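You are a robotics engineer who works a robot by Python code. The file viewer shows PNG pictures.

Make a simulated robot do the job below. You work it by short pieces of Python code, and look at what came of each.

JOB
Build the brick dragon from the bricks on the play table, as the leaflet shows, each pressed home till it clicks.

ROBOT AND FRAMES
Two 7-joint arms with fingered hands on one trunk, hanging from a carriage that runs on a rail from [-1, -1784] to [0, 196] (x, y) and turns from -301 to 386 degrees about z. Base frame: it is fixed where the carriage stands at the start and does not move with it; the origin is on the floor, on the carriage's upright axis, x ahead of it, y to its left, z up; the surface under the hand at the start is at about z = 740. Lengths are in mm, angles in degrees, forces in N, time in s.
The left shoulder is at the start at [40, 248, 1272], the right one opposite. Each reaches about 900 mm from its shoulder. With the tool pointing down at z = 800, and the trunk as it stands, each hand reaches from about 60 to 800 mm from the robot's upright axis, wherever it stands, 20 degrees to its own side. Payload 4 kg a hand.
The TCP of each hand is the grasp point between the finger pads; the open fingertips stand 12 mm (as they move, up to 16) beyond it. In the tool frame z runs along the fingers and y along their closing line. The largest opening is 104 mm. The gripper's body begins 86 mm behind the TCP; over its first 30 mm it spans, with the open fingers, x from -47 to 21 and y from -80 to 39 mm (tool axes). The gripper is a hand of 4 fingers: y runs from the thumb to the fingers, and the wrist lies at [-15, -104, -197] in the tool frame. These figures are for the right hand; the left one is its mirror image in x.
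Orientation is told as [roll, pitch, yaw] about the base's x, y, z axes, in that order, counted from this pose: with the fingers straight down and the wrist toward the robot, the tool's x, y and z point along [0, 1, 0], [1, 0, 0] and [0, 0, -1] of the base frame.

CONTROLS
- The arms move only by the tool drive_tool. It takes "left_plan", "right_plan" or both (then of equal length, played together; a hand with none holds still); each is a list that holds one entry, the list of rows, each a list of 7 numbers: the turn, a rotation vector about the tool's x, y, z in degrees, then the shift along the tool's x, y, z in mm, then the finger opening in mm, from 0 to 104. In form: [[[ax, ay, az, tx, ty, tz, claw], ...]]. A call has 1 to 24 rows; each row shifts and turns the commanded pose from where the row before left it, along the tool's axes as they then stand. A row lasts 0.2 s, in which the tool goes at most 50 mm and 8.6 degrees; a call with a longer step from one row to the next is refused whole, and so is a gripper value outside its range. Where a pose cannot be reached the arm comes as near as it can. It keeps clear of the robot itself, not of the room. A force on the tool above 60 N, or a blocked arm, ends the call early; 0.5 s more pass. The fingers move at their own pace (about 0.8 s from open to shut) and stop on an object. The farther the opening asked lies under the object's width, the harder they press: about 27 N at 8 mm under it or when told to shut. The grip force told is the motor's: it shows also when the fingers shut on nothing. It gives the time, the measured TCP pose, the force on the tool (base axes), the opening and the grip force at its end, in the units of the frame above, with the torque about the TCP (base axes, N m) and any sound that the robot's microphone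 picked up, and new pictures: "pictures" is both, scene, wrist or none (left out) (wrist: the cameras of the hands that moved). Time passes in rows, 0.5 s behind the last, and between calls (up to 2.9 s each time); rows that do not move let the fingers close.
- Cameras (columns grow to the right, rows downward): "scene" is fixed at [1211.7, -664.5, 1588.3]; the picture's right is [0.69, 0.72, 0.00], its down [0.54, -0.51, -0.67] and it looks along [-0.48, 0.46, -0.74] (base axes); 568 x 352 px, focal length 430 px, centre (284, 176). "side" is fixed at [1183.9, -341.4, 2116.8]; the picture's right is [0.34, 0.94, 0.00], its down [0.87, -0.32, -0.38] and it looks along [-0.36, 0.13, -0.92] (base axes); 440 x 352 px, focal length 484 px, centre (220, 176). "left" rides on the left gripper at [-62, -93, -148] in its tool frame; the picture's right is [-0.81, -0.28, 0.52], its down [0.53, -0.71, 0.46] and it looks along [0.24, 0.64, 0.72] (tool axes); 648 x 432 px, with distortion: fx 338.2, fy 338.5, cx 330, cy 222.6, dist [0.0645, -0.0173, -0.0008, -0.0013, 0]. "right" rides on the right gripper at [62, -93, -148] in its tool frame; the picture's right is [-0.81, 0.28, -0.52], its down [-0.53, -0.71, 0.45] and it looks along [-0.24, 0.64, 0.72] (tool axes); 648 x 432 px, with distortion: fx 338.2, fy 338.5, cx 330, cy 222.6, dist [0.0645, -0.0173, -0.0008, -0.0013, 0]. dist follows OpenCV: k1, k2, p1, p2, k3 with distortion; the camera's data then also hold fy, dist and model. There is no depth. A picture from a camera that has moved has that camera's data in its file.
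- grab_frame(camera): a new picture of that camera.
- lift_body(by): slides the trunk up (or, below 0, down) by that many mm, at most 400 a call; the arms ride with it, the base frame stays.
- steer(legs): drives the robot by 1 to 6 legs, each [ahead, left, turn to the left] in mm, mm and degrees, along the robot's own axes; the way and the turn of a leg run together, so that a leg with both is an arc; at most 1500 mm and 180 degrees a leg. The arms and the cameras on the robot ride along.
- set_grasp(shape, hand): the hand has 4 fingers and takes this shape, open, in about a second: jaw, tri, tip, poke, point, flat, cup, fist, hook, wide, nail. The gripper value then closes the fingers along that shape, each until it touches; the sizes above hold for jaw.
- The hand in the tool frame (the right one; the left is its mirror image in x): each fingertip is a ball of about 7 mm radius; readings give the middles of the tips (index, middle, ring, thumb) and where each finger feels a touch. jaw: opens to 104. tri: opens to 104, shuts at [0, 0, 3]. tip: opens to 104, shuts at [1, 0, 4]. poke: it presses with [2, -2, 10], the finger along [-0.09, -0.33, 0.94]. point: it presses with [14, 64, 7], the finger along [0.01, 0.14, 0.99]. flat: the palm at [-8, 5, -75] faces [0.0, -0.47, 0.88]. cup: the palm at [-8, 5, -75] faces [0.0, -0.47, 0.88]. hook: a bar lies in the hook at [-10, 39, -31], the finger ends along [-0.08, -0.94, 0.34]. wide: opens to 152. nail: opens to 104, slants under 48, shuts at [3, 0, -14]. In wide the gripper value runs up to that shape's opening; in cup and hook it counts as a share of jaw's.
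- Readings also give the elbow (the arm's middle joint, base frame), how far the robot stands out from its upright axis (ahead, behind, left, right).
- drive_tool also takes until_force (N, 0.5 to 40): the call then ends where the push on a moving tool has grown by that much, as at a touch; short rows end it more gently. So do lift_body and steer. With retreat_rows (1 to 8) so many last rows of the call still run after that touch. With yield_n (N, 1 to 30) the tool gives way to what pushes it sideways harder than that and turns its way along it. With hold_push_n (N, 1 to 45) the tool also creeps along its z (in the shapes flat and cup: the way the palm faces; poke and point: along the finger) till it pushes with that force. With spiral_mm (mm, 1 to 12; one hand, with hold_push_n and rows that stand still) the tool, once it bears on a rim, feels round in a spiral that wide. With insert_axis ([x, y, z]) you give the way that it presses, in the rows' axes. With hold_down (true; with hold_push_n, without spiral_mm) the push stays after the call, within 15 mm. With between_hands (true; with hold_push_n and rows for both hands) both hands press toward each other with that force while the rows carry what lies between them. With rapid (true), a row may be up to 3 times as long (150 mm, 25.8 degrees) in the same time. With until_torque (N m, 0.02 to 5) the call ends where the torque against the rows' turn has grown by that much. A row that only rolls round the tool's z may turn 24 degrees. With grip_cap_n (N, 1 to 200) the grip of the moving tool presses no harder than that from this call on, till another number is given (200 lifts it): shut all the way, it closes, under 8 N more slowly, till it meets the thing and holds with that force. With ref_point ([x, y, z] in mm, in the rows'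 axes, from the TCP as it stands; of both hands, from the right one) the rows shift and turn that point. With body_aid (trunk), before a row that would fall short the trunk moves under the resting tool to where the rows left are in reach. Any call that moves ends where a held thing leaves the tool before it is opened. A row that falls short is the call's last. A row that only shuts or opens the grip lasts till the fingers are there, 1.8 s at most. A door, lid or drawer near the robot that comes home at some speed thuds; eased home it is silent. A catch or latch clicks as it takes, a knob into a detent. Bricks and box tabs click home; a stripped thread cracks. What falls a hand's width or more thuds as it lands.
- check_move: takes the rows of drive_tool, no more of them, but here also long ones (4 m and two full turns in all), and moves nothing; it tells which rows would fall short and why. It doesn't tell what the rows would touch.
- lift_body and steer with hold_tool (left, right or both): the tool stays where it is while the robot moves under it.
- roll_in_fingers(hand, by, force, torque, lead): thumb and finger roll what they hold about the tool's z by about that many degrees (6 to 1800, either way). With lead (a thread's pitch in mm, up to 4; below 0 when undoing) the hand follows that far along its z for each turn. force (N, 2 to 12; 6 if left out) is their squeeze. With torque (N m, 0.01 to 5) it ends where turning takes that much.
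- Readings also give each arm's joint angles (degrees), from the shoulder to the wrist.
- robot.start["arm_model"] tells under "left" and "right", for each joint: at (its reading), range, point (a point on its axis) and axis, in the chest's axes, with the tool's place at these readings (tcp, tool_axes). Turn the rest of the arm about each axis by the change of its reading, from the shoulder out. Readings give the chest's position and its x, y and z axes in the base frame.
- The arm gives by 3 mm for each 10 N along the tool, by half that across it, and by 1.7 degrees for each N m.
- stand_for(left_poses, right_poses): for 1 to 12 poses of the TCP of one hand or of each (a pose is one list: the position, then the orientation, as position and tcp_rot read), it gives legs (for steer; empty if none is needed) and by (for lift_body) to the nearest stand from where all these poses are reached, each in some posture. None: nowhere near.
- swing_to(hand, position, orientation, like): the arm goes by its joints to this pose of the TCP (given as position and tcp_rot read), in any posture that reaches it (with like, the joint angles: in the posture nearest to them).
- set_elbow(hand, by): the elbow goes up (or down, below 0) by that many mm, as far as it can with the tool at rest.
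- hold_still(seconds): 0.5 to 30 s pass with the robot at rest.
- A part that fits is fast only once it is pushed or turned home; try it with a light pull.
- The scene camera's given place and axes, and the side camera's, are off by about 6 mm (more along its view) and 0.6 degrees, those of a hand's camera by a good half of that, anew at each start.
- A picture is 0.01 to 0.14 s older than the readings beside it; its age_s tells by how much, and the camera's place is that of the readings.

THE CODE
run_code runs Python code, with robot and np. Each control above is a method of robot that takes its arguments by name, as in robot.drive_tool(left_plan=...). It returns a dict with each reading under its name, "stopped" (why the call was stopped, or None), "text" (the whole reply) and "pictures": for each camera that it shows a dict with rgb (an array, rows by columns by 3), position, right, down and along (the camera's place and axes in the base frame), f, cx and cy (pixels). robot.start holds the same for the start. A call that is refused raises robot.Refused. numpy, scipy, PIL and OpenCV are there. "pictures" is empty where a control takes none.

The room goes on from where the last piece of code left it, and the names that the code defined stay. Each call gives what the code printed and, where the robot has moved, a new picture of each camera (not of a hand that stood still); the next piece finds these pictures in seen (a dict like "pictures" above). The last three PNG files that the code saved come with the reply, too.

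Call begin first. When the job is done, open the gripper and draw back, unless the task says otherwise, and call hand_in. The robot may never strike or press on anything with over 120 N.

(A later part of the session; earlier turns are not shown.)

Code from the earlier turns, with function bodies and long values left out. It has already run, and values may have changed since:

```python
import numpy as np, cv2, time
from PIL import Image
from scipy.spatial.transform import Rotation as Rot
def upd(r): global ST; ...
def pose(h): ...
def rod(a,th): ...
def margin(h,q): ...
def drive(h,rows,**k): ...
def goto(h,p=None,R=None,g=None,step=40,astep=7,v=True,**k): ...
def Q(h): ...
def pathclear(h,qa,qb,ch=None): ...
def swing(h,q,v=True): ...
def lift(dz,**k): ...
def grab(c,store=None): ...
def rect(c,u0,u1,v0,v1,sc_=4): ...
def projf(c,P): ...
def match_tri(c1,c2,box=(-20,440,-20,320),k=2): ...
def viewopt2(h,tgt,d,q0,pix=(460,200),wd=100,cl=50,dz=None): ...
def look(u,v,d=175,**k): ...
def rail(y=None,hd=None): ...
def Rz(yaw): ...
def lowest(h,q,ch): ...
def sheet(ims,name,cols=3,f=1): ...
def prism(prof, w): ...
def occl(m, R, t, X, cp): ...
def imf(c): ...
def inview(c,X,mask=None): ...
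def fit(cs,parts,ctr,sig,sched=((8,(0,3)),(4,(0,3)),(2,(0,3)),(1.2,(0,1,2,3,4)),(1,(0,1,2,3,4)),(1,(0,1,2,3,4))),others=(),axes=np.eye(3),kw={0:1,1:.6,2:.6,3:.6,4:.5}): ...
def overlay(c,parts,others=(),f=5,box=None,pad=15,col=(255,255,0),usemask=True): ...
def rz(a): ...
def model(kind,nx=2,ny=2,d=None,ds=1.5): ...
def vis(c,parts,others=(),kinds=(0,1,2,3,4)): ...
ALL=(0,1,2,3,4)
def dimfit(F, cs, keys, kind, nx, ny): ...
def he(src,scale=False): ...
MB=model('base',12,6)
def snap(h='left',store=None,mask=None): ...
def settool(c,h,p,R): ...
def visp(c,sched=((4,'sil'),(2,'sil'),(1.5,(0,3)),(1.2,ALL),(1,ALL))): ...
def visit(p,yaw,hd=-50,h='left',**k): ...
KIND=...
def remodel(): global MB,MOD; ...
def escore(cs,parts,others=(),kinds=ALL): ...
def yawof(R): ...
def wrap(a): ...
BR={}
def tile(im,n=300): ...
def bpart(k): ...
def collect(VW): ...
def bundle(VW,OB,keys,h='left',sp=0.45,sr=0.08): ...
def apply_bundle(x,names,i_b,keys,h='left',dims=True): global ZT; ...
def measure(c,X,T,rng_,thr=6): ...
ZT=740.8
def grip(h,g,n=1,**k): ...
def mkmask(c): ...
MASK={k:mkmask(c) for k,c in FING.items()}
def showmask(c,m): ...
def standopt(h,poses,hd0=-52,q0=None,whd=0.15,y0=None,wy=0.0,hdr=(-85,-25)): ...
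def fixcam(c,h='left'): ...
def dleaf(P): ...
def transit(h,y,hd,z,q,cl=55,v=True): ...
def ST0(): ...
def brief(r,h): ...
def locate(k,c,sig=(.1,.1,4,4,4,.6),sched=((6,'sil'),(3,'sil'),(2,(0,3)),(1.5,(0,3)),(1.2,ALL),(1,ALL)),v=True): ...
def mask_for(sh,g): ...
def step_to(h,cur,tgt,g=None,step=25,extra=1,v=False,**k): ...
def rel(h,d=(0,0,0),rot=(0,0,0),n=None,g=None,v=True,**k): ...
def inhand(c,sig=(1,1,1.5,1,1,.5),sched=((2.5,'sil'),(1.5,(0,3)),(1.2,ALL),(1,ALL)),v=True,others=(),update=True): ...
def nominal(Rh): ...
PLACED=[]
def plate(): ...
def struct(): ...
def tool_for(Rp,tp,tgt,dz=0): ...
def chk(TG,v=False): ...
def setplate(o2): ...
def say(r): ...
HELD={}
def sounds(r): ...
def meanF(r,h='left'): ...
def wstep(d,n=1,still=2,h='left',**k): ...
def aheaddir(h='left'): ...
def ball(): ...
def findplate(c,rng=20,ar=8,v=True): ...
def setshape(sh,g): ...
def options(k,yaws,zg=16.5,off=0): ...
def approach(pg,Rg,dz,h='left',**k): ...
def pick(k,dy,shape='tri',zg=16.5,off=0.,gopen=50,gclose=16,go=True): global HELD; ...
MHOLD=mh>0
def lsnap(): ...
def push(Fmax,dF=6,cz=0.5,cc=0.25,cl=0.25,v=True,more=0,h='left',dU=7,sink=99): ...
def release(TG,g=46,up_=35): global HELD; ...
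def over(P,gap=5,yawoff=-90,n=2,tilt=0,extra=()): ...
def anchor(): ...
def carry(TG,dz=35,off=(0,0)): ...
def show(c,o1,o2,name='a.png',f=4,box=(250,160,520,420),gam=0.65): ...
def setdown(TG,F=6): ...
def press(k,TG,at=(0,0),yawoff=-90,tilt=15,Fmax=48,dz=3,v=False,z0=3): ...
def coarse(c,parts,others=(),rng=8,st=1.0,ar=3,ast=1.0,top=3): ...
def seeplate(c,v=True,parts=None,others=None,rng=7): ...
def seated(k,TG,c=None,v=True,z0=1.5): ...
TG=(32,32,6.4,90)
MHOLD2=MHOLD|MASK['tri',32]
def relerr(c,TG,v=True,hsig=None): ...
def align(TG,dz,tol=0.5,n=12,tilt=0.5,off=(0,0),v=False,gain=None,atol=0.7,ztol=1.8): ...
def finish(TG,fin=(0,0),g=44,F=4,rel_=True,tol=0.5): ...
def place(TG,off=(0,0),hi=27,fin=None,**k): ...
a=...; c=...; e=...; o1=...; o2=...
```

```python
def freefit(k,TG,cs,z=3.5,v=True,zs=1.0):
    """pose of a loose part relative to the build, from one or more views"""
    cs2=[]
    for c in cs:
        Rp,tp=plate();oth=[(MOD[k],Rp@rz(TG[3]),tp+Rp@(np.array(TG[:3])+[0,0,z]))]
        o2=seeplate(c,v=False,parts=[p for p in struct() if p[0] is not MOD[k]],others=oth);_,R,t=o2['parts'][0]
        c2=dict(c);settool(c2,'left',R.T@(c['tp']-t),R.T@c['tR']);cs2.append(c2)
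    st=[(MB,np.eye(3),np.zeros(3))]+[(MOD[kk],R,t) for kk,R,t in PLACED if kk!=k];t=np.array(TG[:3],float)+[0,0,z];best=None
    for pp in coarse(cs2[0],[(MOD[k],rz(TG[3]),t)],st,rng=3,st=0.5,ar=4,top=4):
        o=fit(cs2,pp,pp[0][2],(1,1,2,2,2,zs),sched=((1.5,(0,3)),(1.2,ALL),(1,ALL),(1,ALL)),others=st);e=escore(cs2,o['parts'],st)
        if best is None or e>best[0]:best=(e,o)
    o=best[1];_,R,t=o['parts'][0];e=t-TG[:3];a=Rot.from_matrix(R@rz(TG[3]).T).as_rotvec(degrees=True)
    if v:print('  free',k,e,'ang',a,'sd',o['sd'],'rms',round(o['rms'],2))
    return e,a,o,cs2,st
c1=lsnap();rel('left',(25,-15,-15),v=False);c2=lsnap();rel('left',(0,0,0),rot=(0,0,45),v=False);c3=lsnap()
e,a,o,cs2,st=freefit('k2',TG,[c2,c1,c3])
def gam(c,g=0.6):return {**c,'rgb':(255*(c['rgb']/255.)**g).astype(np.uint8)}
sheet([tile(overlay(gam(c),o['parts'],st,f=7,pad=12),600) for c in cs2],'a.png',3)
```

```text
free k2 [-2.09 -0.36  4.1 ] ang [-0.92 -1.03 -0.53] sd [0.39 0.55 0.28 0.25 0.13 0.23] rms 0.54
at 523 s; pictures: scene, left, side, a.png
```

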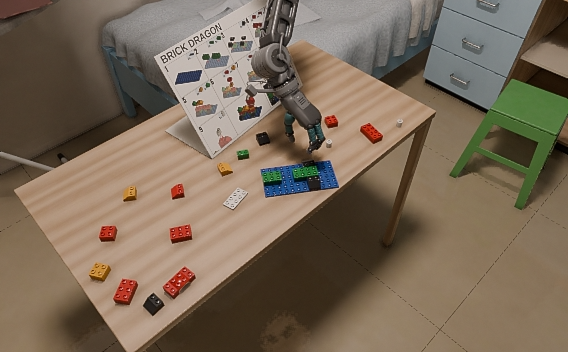

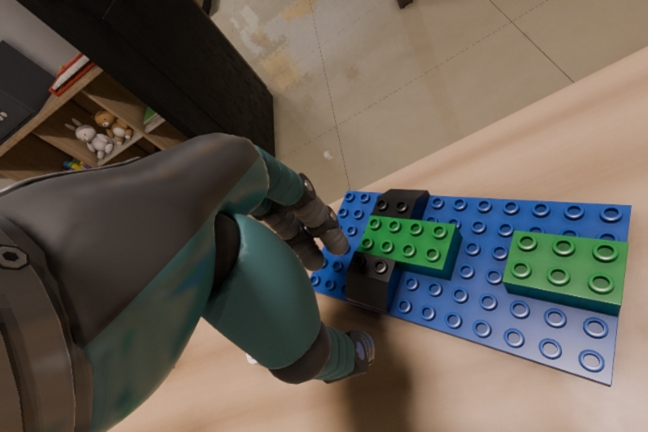

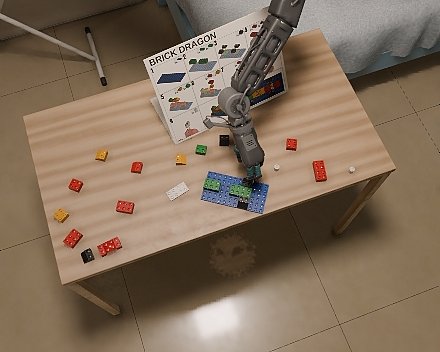

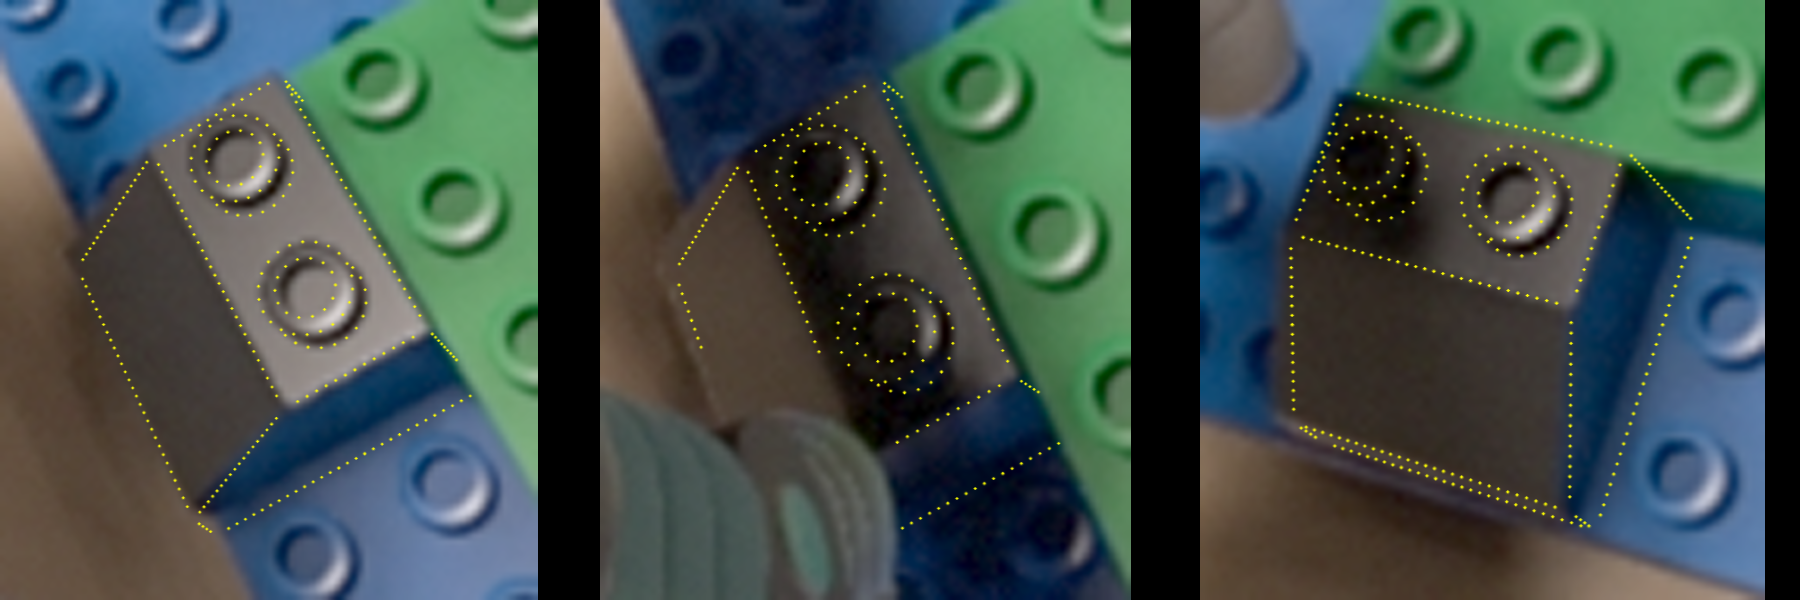

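```python
def freefit2(k,TG,cs2,st,n=40,seed=0):
    rg=np.random.default_rng(seed);res=[]
    for i in range(n):
        t=np.array(TG[:3],float)+rg.normal(0,1,3)*[1.2,.5,1]+[0,0,3.5];R=Rot.from_rotvec(rg.normal(0,1,3)*[3,3,1],degrees=True).as_matrix()@rz(TG[3])
        o=fit(cs2,[(MOD[k],R,t)],t,(4,4,2,2,2,2),sched=((2.5,(0,3)),(1.5,(0,3)),(1.2,ALL),(1,ALL)),others=st);res.append((escore(cs2,o['parts'],st),o))
    res.sort(key=lambda z:-z[0])
    for sc_,o in res[:4]:
        _,R,t=o['parts'][0];print(round(sc_,2),t-TG[:3],Rot.from_matrix(R@rz(TG[3]).T).as_rotvec(degrees=True),round(o['rms'],2))
    return res[0][1]
o=freefit2('k2',TG,cs2,st,n=20)
sheet([tile(overlay(gam(c),o['parts'],st,f=7,pad=12),600) for c in cs2],'a.png',3)
```

```text
4.21 [-0.12 -0.17  4.67] [-0.37 -5.95 -0.36] 0.42
4.21 [-0.14 -0.16  4.68] [-0.33 -5.94 -0.28] 0.41
4.2 [-0.16 -0.19  4.72] [-0.45 -5.93 -0.41] 0.42
4.2 [-0.16 -0.19  4.7 ] [-0.45 -5.9  -0.39] 0.42
at 523 s; pictures: a.png
```

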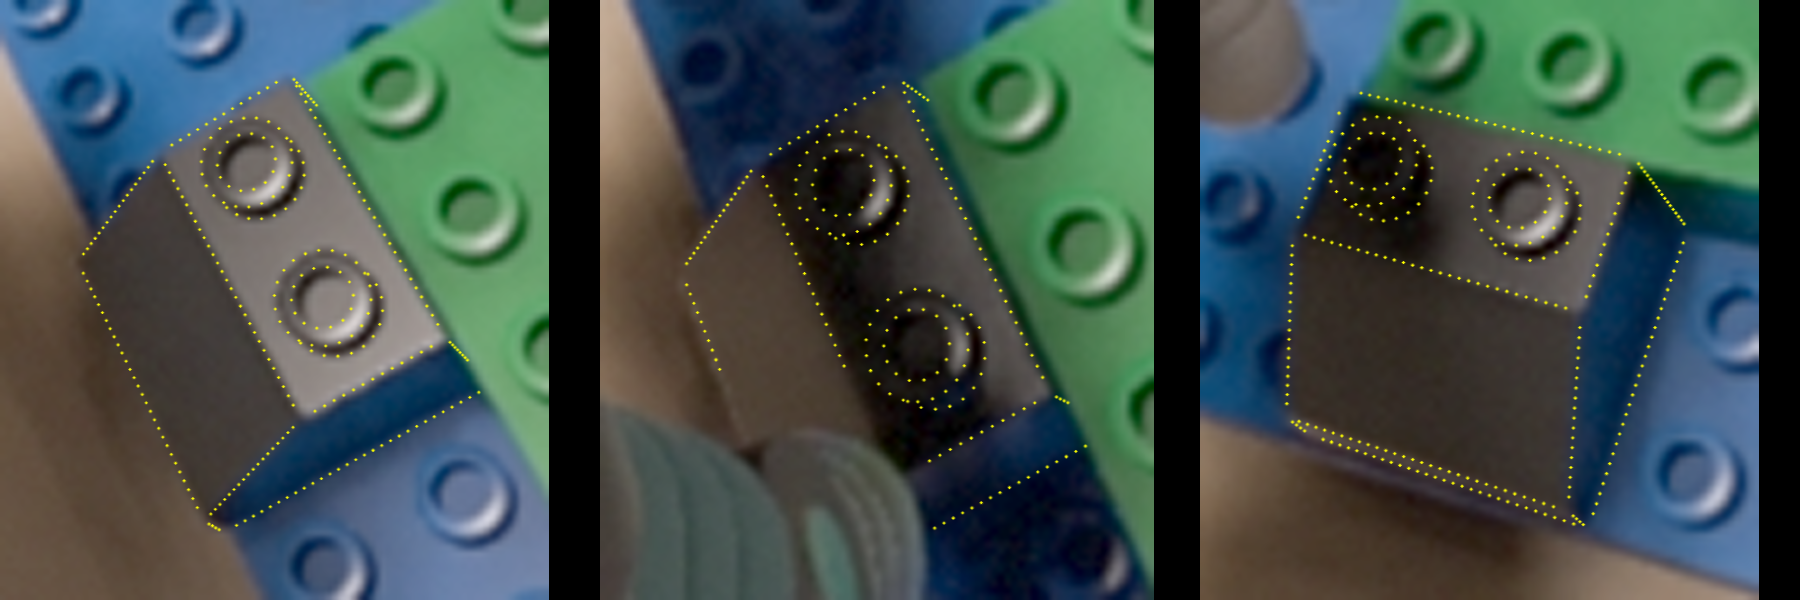

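```python
ck,c,e,a,o1,o2=press('k2',TG,at=(-3,-1),yawoff=-45,tilt=10,Fmax=36,v=True,z0=4.7);show(c,o1,o2,'c.png')
```

```text
ball [ 0.03 -0.45 12.22] rms 0.41 clear [115.  61.]
   F [-0.34 -0.22  1.9 ] moved [-0.2 -0.3 -0.3] tip [-2.4, -0.2, 2.3] [] 
   F [-0.79  1.01  7.83] moved [-0.2 -0.1 -1.1] tip [-2.3, 0.8, 3.1] [] 
   F [2.11 0.3  8.04] moved [-0.7 -0.3 -2.5] tip [-4.3, -7.8, 0.0] [] 
   F [-1.23  0.1   2.17] moved [ -6.2   0.4 -10.2] tip [-1.6, 1.6, 2.6] [] 
   F [-1.18  0.72  3.16] moved [ -7.9   0.9 -13.5] tip [-2.3, 3.5, 3.1] [] 
   F [-0.07  0.29 -0.13] moved [ -8.1  -0.5 -17. ] tip [-2.1, -1.4, 2.9] [] 
  push: peak [2.11 0.3  8.04] moved [ -8.1  -0.5 -17. ] end [ -8.1  -0.5 -17. ] heard []
  seated k2 [-0.   -0.    2.48] ang [ 0.11 -0.09 -0.04] n 40 rms 0.51 0.63 plate [ 709.17 -119.14  740.77] 53.6
at 538 s; pictures: scene, right, left, side, c.png
```

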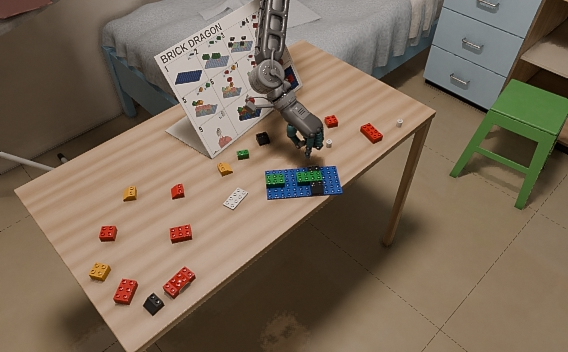

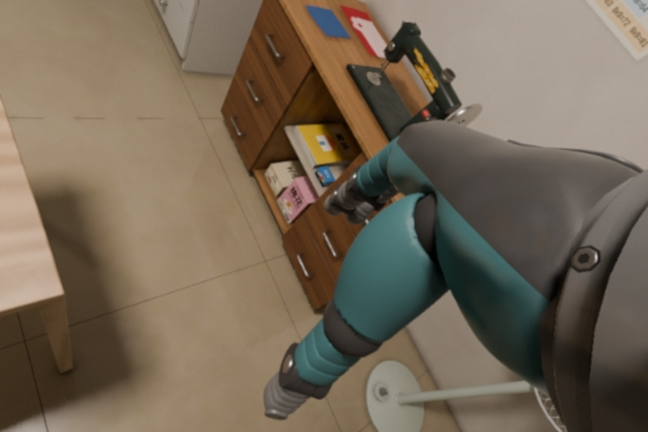

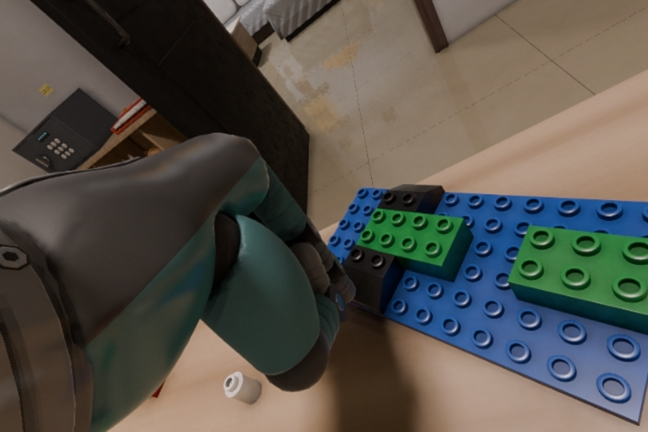

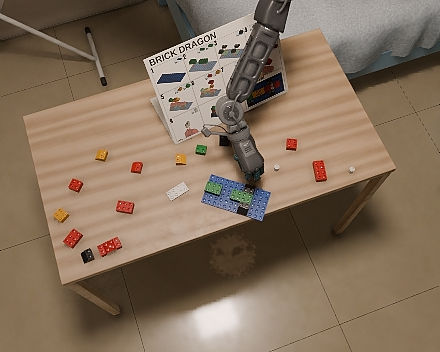

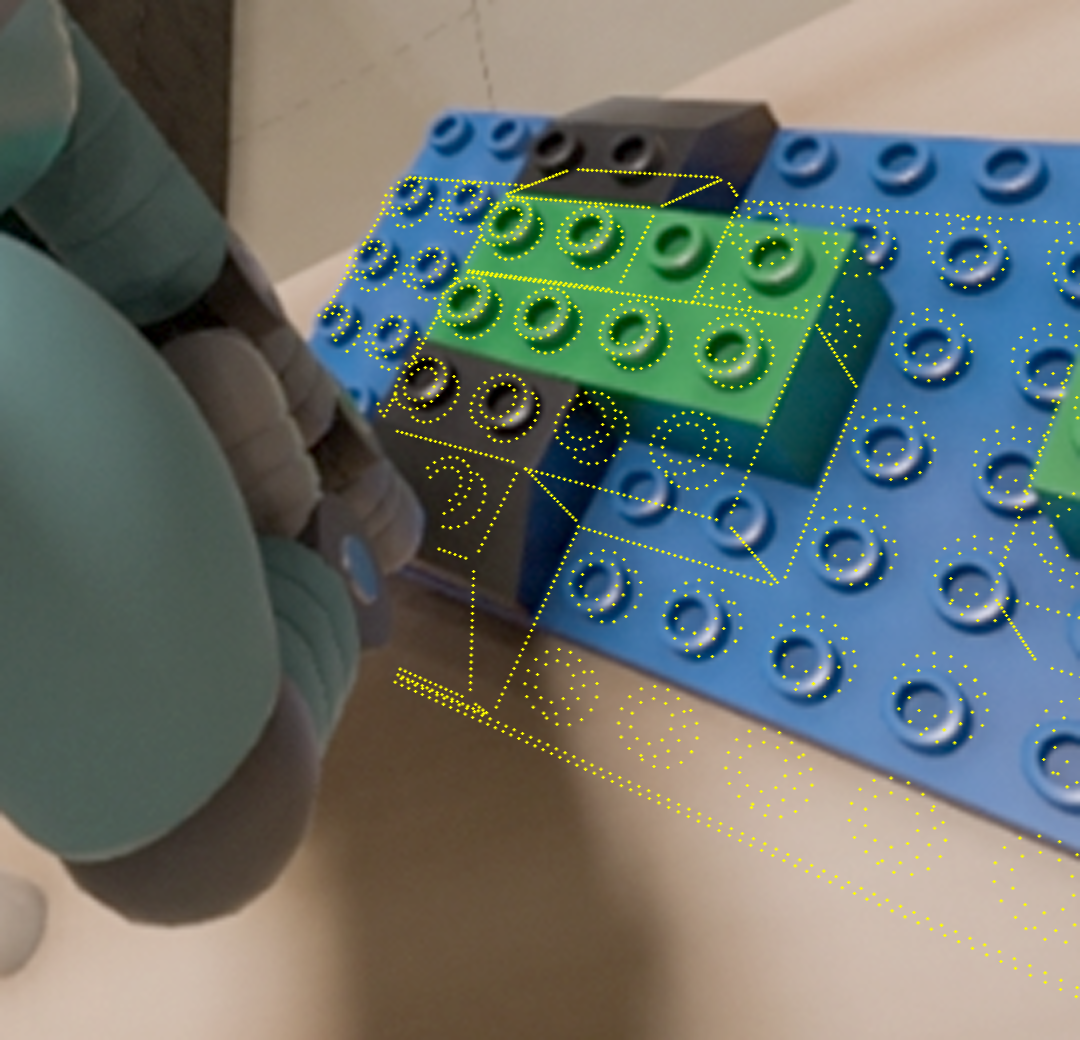

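```python
lift(25)
c=lsnap()
def findplate(c,rng=26,k=None,TG=None):
    best=None
    for pp in coarse(c,struct(),rng=rng,st=1.5,ar=9,ast=1.5,top=6):
        o=fit([c],pp,pp[0][2],(.15,.15,3,3,3,1),sched=((5,'sil'),(2.5,'sil'),(1.5,(0,3)),(1.2,ALL),(1,ALL),(1,ALL)))
        if best is None or o['rms']<best['rms']:best=o
    print('found',best['parts'][0][2],yawof(best['parts'][0][1]),best['rms'])
    if best['rms']<0.47:setplate(best)
    return best
BR['base']['t']=np.array([718,-133,ZT]);BR['base']['yaw']=55
o2=findplate(c)
e,a,o,cs2,st=freefit('k2',TG,[c]);o=freefit2('k2',TG,cs2,st,n=12)
Image.fromarray(overlay(gam(cs2[0]),o['parts']+st,f=3,box=(280,150,648,432))).save('a.png')
```

```text
found [ 721.31 -127.95  740.26] 51.83837117747612 0.37774990931758534
  free k2 [-2.73  0.08  2.92] ang [-0.03 -0.8  -1.76] sd [0.59 0.69 0.45 0.56 0.22 0.66] rms 0.48
4.45 [ 0.38 -0.09  1.72] [ 1.   -5.59 -0.42] 0.26
4.44 [ 0.34 -0.11  1.75] [ 0.88 -5.52 -0.5 ] 0.26
4.44 [ 0.37 -0.09  1.71] [ 1.03 -5.52 -0.44] 0.26
4.44 [ 0.28 -0.05  1.85] [ 1.03 -5.53 -0.49] 0.26
at 539 s; pictures: scene, right, left, side, a.png
```

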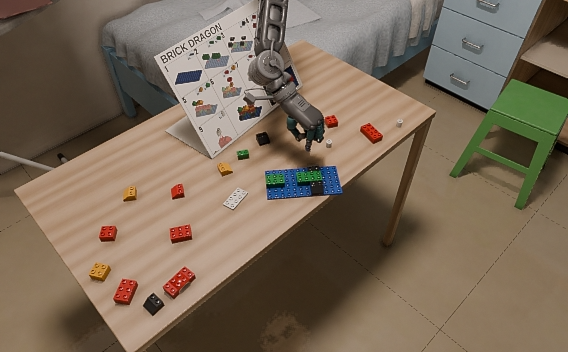

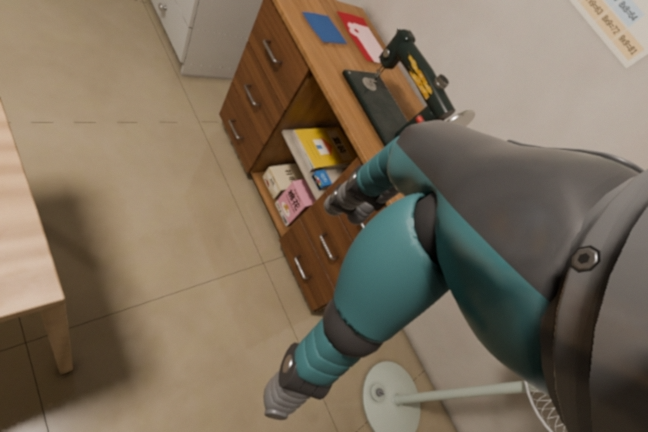

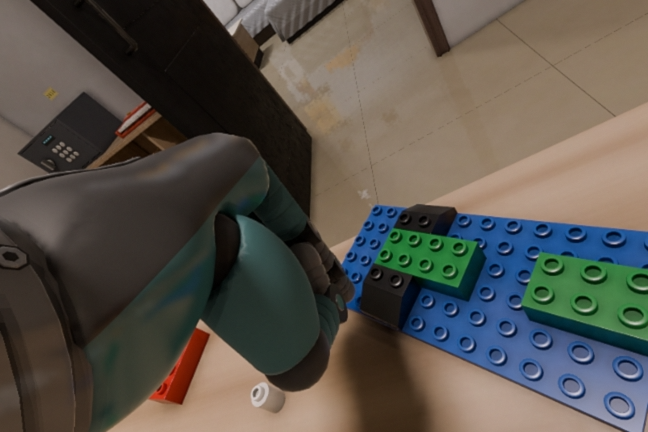

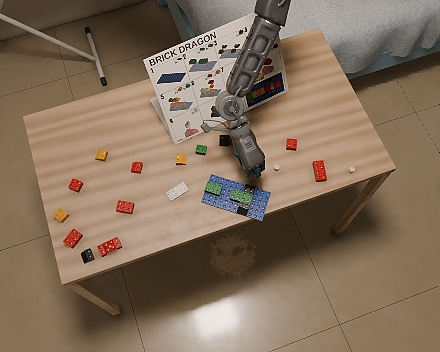

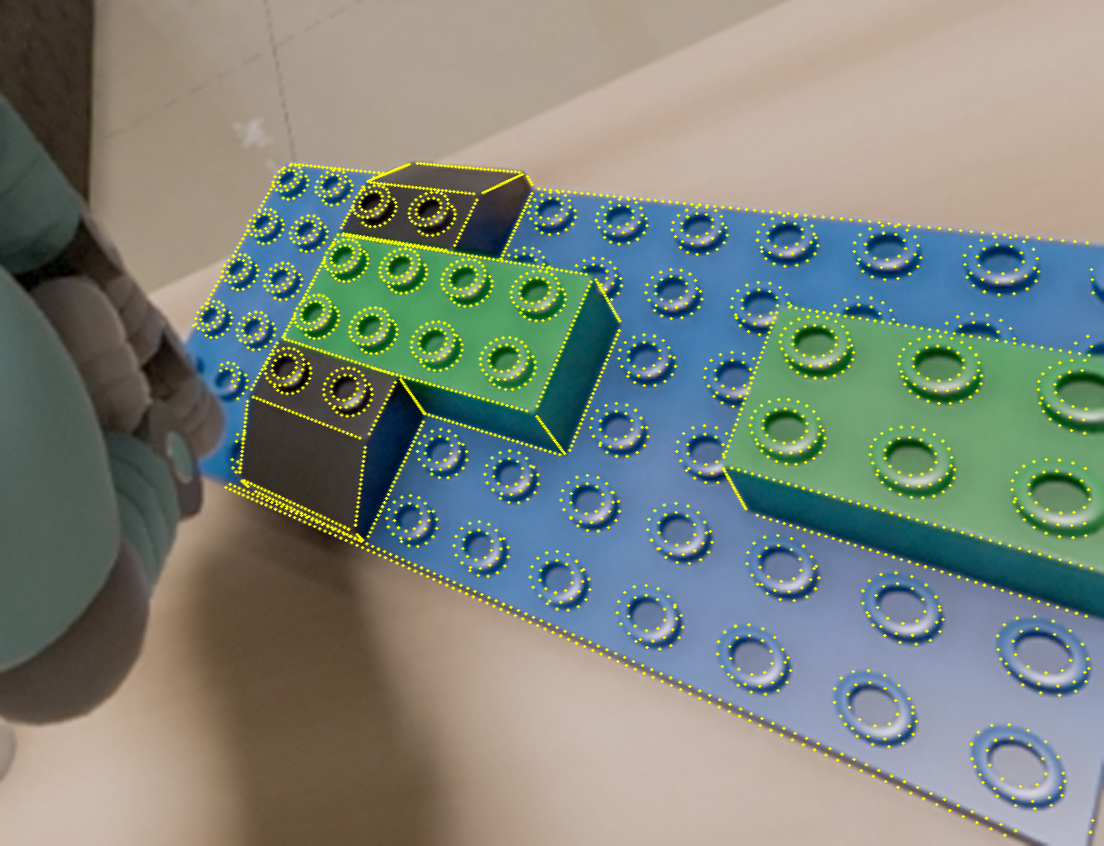

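```python
def slideplate(xy,yaw,P=(-72,0,6.4+17.5),extra=()):
    P=np.array(P,float);PLACED.extend(extra)
    try:
        Rp,tp=plate();approach(tp+Rp@P,Rz(yawof(Rp)-90),45);setshape('tri',50)
        for dz in(22,22):
            c=lsnap();o2=seeplate(c);assert o2['rms']<0.47;_,Rp,tp=o2['parts'][0];setplate(o2)
            r=step_to('left',(c['tp'],c['tR']),(tp+Rp@P+[0,0,dz],Rz(yawof(Rp)-90)),until_force=4);assert not r['stopped']
        c=lsnap();o2=seeplate(c);_,Rp,tp=o2['parts'][0];e=Rp.T@(c['tp']-tp)-P;print(e)
        r=upd(robot.lift_body(by=-float(e[2]),until_force=3));assert not r['stopped']
        r=grip('left',22,2);say(r)
        c=snap('left',mask=MHOLD2);o2=seeplate(c);_,Rp,tp=o2['parts'][0];dR=rz(yaw-yawof(Rp))
        pt=np.array([*xy,tp[2]])+dR@(c['tp']-tp)
        r=step_to('left',(c['tp'],c['tR']),(pt,dR@c['tR']),step=4,until_force=8);say(r)
        grip('left',48);lift(45)
        BR['base']['t']=np.array([*xy,ZT]);BR['base']['yaw']=yaw;c=lsnap();return findplate(c,rng=12)
    finally:
        for _ in extra:PLACED.pop()
o2=slideplate((692,-127),55.6,extra=[('k2',rz(90),np.array([32,32,7.4]))])
```

```text
rail [0.5, 89.5, -53.9] None
[548.8] left p=[676.5, -183.7, 810.6] rot=[0.1, -0.1, -38.1] F=[-0.4, 0.6, -0.2] M=[0.01, 0.03, -0.01] w=0.0 gf=0.1 stop=None
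  q [ 21.2  32.1 -20.8  76.7  17.7 -55.8  31.5] want [ 21.  33. -22.  77.  19. -56.  32.] chest [-0.1, 91.9, 1291.4] -53.9 [81. 85.]
 plate [ 720.94 -128.48  740.71] 51.77 n 1837 rms 0.4
 plate [ 721.22 -127.59  740.3 ] 51.82 n 1716 rms 0.4
 plate [ 721.42 -127.84  740.43] 51.76 n 1715 rms 0.39
[-1.12 -1.61 21.33]
  [556.4] z=763.6 F=[1.0, 0.5, 0.4] M=[0.02, 0.01, 0.0] w=25.2 gf=14.2 touch=[[-9.0, 15.6, 3.8], [8.7, 15.9, 3.9], None, [-0.5, -14.7, 3.2]] []
 plate [ 721.24 -129.14  740.32] 52.71 n 1290 rms 0.38
  [558.2] z=764.1 F=[-1.0, -0.2, 0.4] M=[0.0, -0.02, -0.01] w=26.3 gf=14.7 touch=[[-8.6, 16.0, 4.4], [8.9, 16.2, 3.5], None, [-0.2, -15.9, 2.5]] []
found [ 694.67 -128.73  740.29] 53.76038179541625 0.3828639652569438
at 561 s; pictures: scene, right, left, side
```

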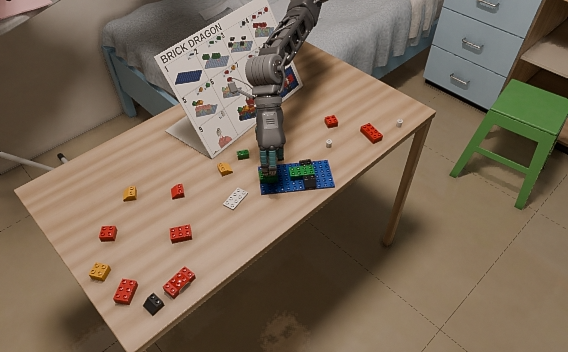

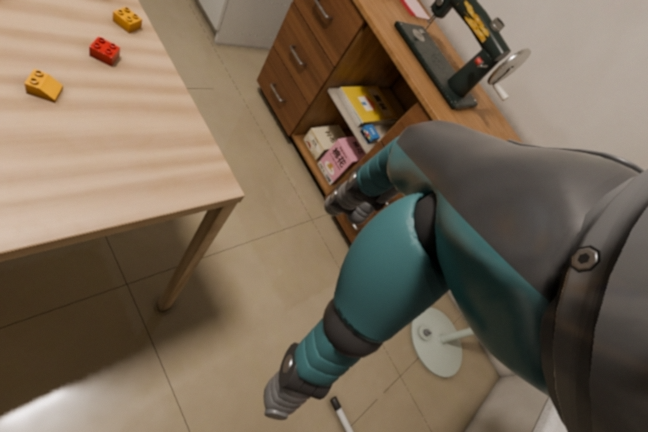

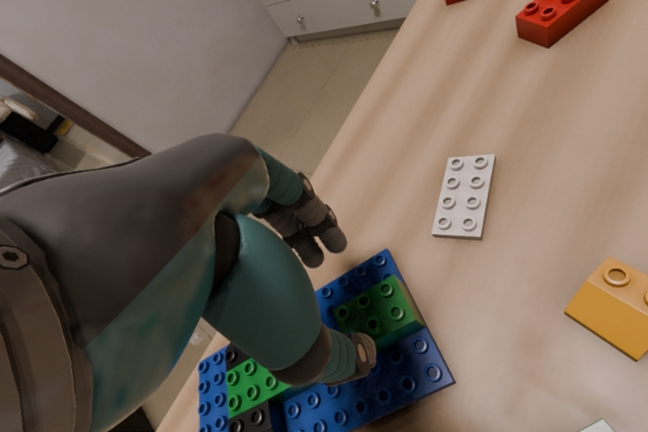

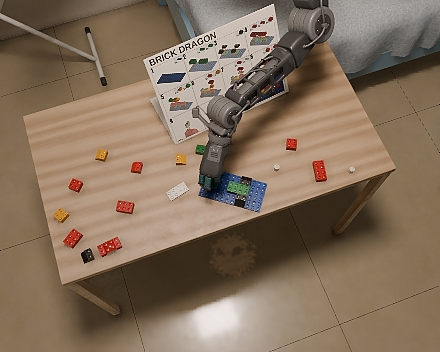

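```python
def push(Fmax,dF=6,cz=0.5,cc=0.22,cl=0.25,v=True,more=0,h='left',dU=6,sink=7.5,tipmax=5):
    u,_=aheaddir(h);r=wstep((0,0,0));F=meanF(r);tot=np.zeros(3);clicked=False;p0=pose(h)[0];top=0;heard=[];Fp=F;tip0=np.array(r[h+'_fingertips'][0]);why=''
    def one(dFz):
        d=np.array([0,0,-cz*dFz])-u*cc*dFz*(1 if F[2]>4 else 0.4);d[:2]+=cl*F[:2]*(0.8 if F[2]>2 else 0)
        if F[2]<1.5 and dFz>0:d[:2]=0;d[2]=-1.5
        r=wstep(d,n=1);sn=sounds(r);heard.extend(sn)
        if v:print('   F',meanF(r),'moved',pose(h)[0]-p0,'tip',r[h+'_fingertips'][0],sn,r['stopped'] or '')
        return r,d,sn
    for i in range(22):
        r,d,sn=one(min(dF,Fmax-F[2]));tot+=d;F=meanF(r)
        if F[2]>Fp[2]:Fp=F
        if any('click' in x for x in sn):clicked=True
        if clicked:
            if more<=0:break
            more-=1
        mv=pose(h)[0]-p0
        if np.linalg.norm(np.array(r[h+'_fingertips'][0])-tip0)>tipmax:why='finger deflects';break
        if r['stopped'] or tot[2]<-40 or np.linalg.norm(mv[:2])>6 or -mv[2]>sink:why='moved/stop';break
        if F[2]>Fmax-2:
            top+=1
            if top>=2:why='at max';break
    mv=pose(h)[0]-p0
    for i in range(14):
        if F[2]<1.5:break
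        r,d,sn=one(-min(dU,F[2]+1));F=meanF(r)
    print('  push: peak',Fp,'moved',mv,'end',pose(h)[0]-p0,'heard',heard,why)
    return any('click' in x for x in heard)
def gopress(TG,k,yawoff,tilt=10):
    Rp,tp=plate();approach(tp+Rp@(np.array(TG[:3],float)+[0,0,MOD[k]['h']+10]),Rz(yawof(Rp)+yawoff)@rod([1,0,0],np.radians(-tilt/2)),35)
gopress(TG,'k2',0)
ck,c,e,a,o1,o2=press('k2',TG,at=(-6.5,-0.5),yawoff=0,tilt=10,Fmax=44,v=True,z0=1.7);show(c,o1,o2,'c.png')
```

```text
rail [2.4, -225.6, -50.6] None
[569.7] left p=[687.2, -84.7, 811.2] rot=[0.0, -4.7, 53.5] F=[0.3, -0.2, -1.0] M=[0.0, -0.04, -0.02] w=47.9 gf=0.1 stop=None
  q [ -7.6  40.2  -8.3  73.9   0.3 -77.5 113.7] want [ -7.  41. -10.  74.   1. -78. 115.] chest [0.3, -226.7, 1421.0] -50.6 [116.  88.]
  ball [ 0.53  0.16 12.07] rms 0.4 clear [101.  58.]
   F [-0.61  0.26  2.54] moved [ 1.1  1.3 -0.5] tip [-2.1, 1.1, 3.1] [] 
   F [-2.32  1.14  9.42] moved [ 1.9  0.9 -0.5] tip [-1.8, 0.2, 2.8] [] 
   F [1.21 0.19 9.53] moved [ 3.2  1.4 -2.8] tip [-1.7, 0.5, 3.3] [] 
   F [-0.71  0.99 17.7 ] moved [ 3.2  1.2 -2.4] tip [-1.7, 0.5, 3.3] [] 
   F [ 0.03  1.53 21.41] moved [ 2.1  1.2 -5.4] tip [-1.5, 0.2, 3.5] [] 
   F [ 0.48  2.56 26.01] moved [ 2.1  2.4 -3.5] tip [-2.7, -1.2, 1.8] [] 
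   F [-0.4   2.34 32.7 ] moved [ 2.7  2.2 -3.7] tip [-1.8, -0.6, 3.5] [] 
   F [-3.49 -0.57 39.78] moved [ 0.4  0.9 -4. ] tip [-1.9, 1.0, 2.7] ['heard: click'] 
   F [-2.13 -3.11 33.37] moved [ 1.3 -1.4 -3.4] tip [-1.8, 2.5, 4.2] [] 
   F [-2.82 -3.55 29.64] moved [ 1.1 -1.9 -3.3] tip [-1.8, 3.6, 3.4] [] 
   F [-2.04 -3.34 23.2 ] moved [ 0.  -2.2 -3.4] tip [-1.8, 3.6, 3.4] [] 
   F [-0.97 -3.77 16.71] moved [ 0.1 -2.1 -3.2] tip [-1.8, 3.6, 3.4] [] 
   F [ 0.97 -2.72  9.5 ] moved [-0.3 -2.4 -3.1] tip [-1.2, 5.1, 3.9] [] 
   F [ 0.23 -1.08  4.42] moved [-2.1 -0.7 -1.8] tip [-2.3, 4.1, 4.3] [] 
   F [-0.32 -0.4   0.37] moved [-2.4 -1.4 -2.1] tip [-1.7, 1.4, 3.7] [] 
  push: peak [-3.49 -0.57 39.78] moved [ 0.4  0.9 -4. ] end [-2.4 -1.4 -2.1] heard ['heard: click'] 
  seated k2 [-0.    0.01  0.68] ang [ 0.84  0.13 -0.1 ] n 139 rms 0.43 0.39 plate [ 693.63 -126.85  740.54] 54.07
at 589 s; pictures: scene, right, left, side, c.png
```

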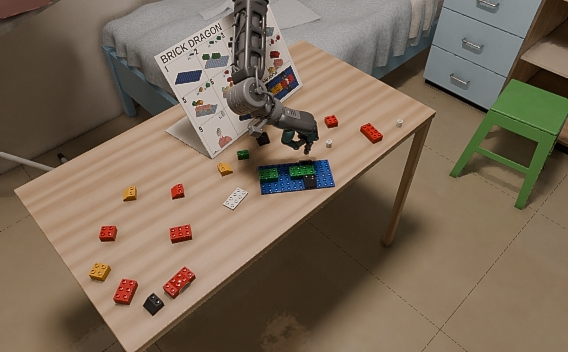

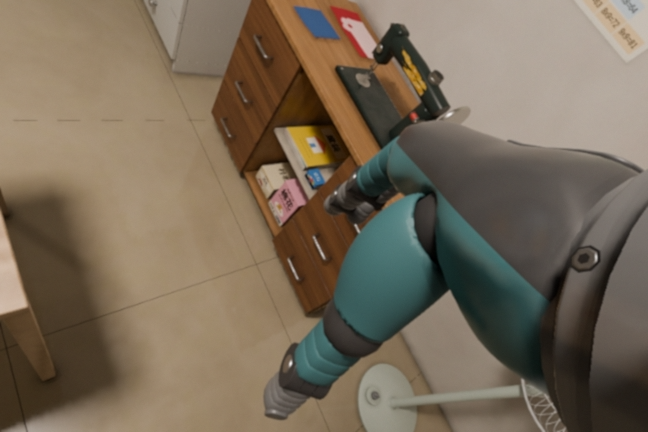

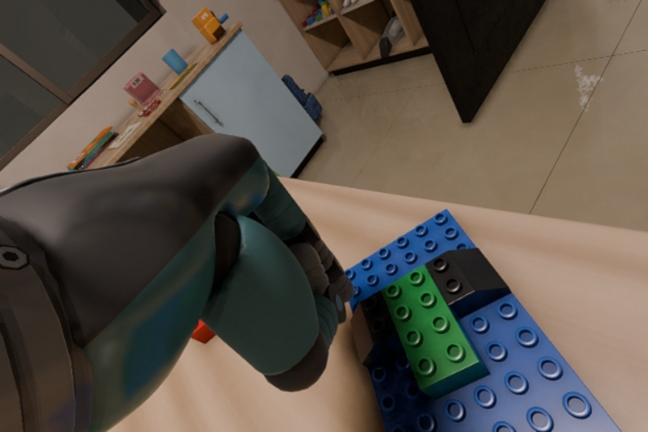

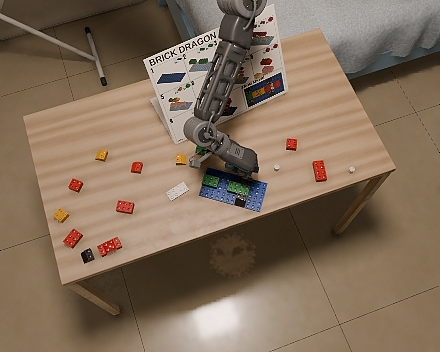

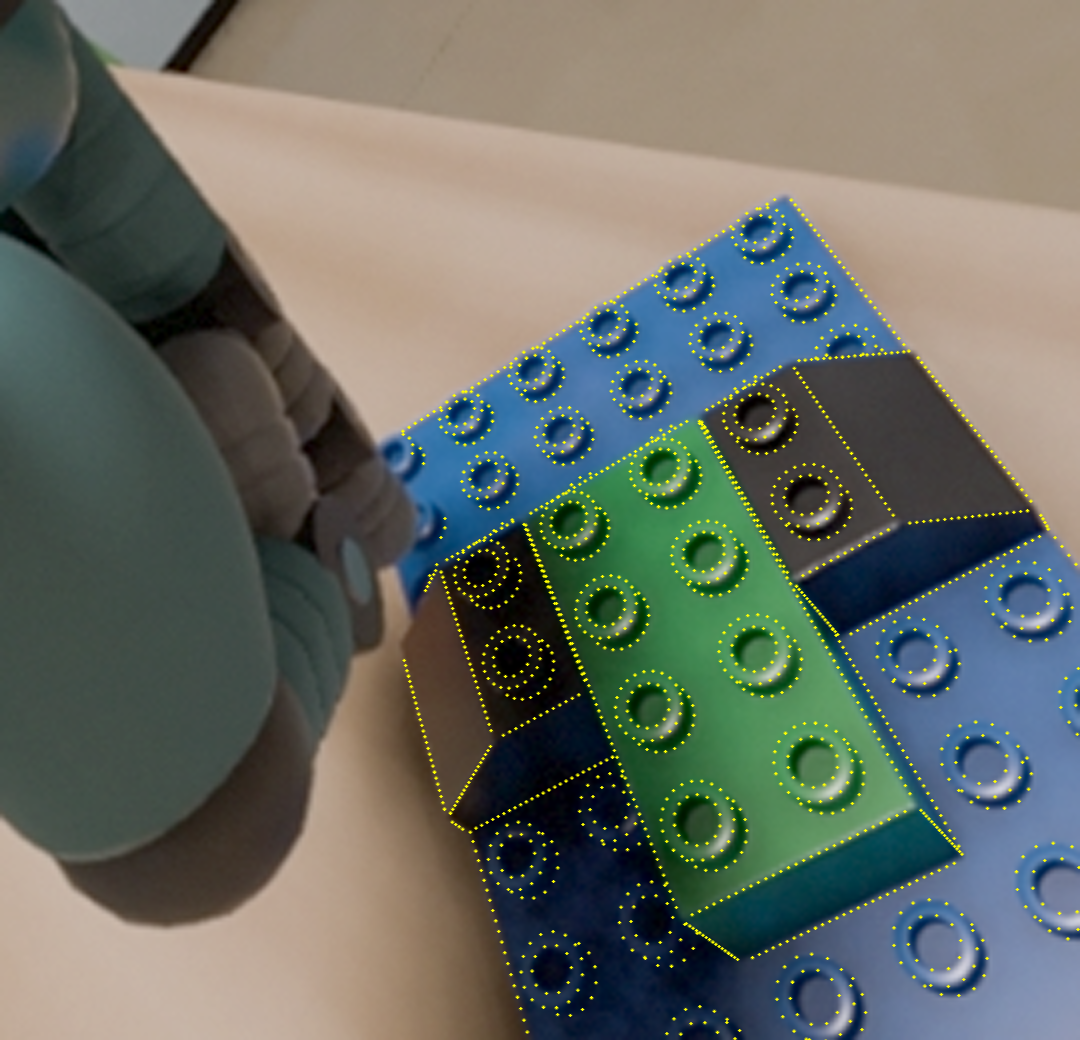

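```python
pick('k3',-90,zg=13,off=-0.3,gopen=46)
```

```text
rail [-0.7, 193.9, -50.2] None
[601.2] left p=[532.7, -96.7, 799.0] rot=[0.3, 0.3, -110.1] F=[0.0, -0.4, 0.3] M=[0.01, 0.02, 0.02] w=0.0 gf=0.1 stop=None
  q [ 21.4  24.9 -21.2  73.6  59.7 -64.1 -56.2] want [ 21.  25. -21.  73.  60. -64. -56.] chest [-0.7, 194.0, 1308.0] -50.4 [44. 74.]
k3 [531.18 -96.2  740.87] -19.86 x [ 0.    0.    0.14 -0.28  1.03  0.14] n 214 rms 0.32 in tool [ 0.44  0.85 57.24]
   to go [ 0.89 -1.22  7.16] rms 0.35
   to go [-0.07 -0.24  6.94] rms 0.34
k3 [531.36 -97.5  740.92] -19.83 x [-0.    0.   -0.06  0.22 -0.88  0.18] n 204 rms 0.31 in tool [ 0.1   0.   13.27]
  [609.2] z=754.5 F=[-0.2, 0.2, 0.6] M=[-0.01, -0.02, 0.01] w=23.3 gf=25.3 touch=[[-8.6, 14.6, 4.0], [8.8, 16.1, 3.6], None, [0.5, -17.0, 2.3]] []
 inhand [ 0.15 -0.61 13.26] dev [0.36 0.2  0.76] chg [ 0.09  0.12  0.6   0.02 -0.59 -0.01] n 153 rms 0.33
  [610.3] z=790.0 F=[0.3, 1.3, 0.8] M=[-0.02, 0.01, 0.01] w=23.1 gf=25.1 touch=[[-9.2, 15.1, 4.3], [7.8, 16.9, 2.4], None, [-0.1, -15.4, 3.3]] []
 inhand [ 0.17 -0.65 13.27] dev [0.72 0.7  1.11] chg [ 0.35  0.5   0.35 -0.06  0.02  0.01] n 161 rms 0.27
at 610 s; pictures: scene, right, left, side, a.png
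```

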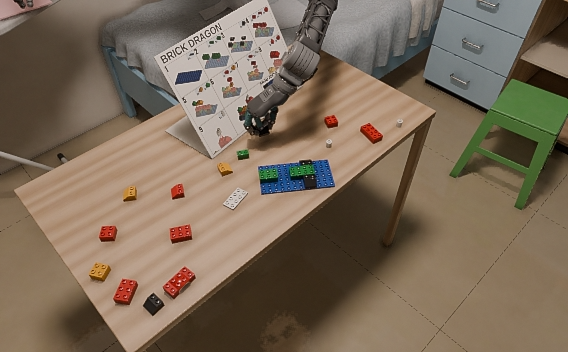

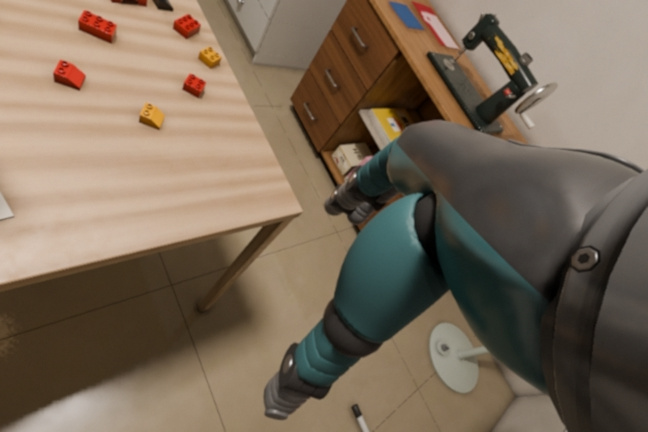

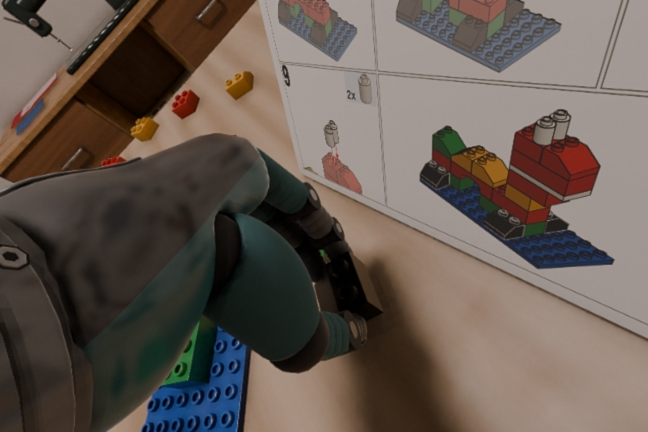

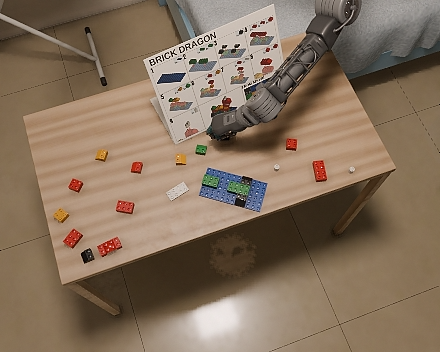

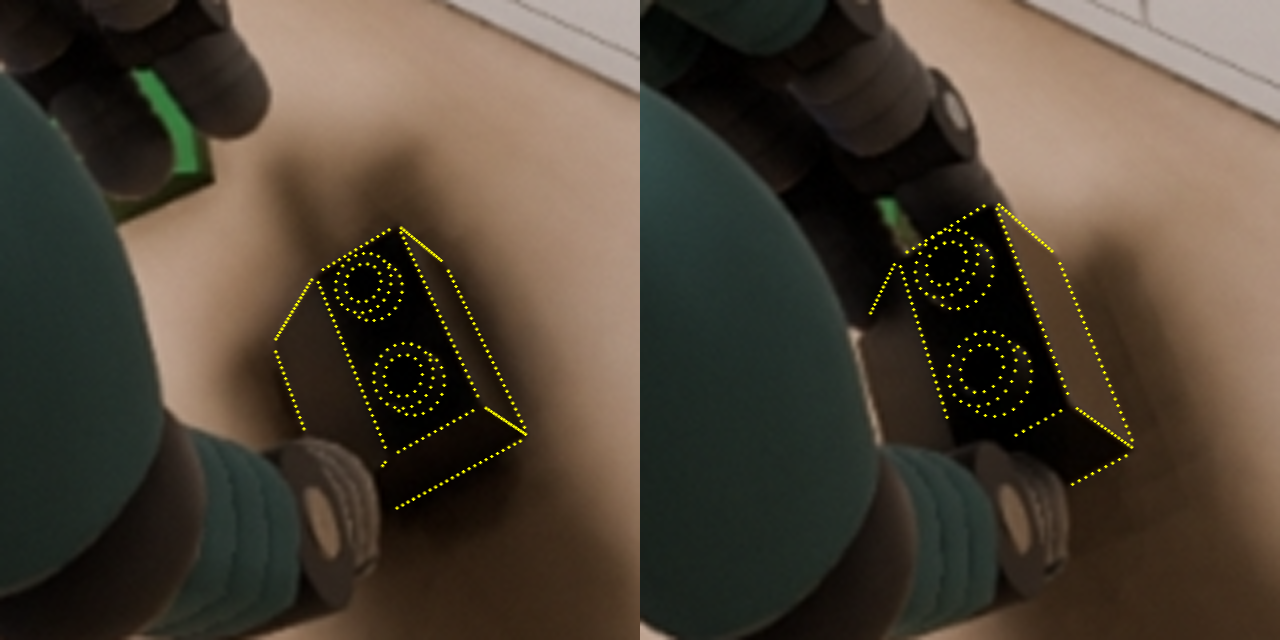

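```python
TG=(-80,-32,6.4,-90);place(TG,off=(0,-2.5))
```

```text
rail [0.0, -144.0, -55.9] None
[619.0] left p=[674.5, -212.3, 801.9] rot=[-0.9, -0.9, -125.0] F=[-0.2, -0.1, -0.2] M=[0.0, -0.03, -0.01] w=23.2 gf=24.9 stop=None
  q [  8.5  42.3   7.9  63.2  77.9 -86.8 -95.6] want [  8.  43.   8.  63.  78. -87. -96.] chest [-0.1, -142.6, 1291.6] -55.9 [80. 77.]
 plate [ 694.1  -127.47  740.71] 53.91 n 1511 rms 0.41
 inhand [-0.24 -0.85 13.29] dev [ 0.68  0.87 -0.05] chg [-0.05  0.18 -1.16 -0.43 -0.2   0.02] n 175 rms 0.32
  err [ 0.2  -0.71 41.54] ang [-0.11  0.3   1.17] rms 0.33 0.42
  err [-0.21 -3.65 25.89] ang [0.02 0.12 0.41] rms 0.34 0.43
  err [-0.29 -3.66 25.96] ang [0.01 0.06 0.43] rms 0.32 0.44
  err [ 0.51 -2.25 26.42] ang [0.05 0.14 0.4 ] rms 0.34 0.43
  err [ 0.46 -2.03  8.14] ang [0.01 0.14 0.35] rms 0.38 0.44
  err [-0.47 -1.27  8.31] ang [-0.03  0.2   0.26] rms 0.43 0.43
  err [0.21 0.11 8.21] ang [0.02 0.25 0.  ] rms 0.47 0.45
  down: True []
  now [ 0.37 -0.29  3.69] ang [0.02 0.2  0.3 ] inhand [ 0.49 -0.96 13.28] plate [ 695.76 -127.9   740.61] 52.82 F [-0.8, -0.5, 1.3] rms 0.45 0.45
  open 44.5 []
  seated k3 [ 0.01 -0.01  2.83] ang [1.54 0.27 0.  ] n 162 rms 0.44 0.42 plate [ 696.84 -127.88  740.54] 52.78
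at 628 s; pictures: scene, right, left, side, b.png
```

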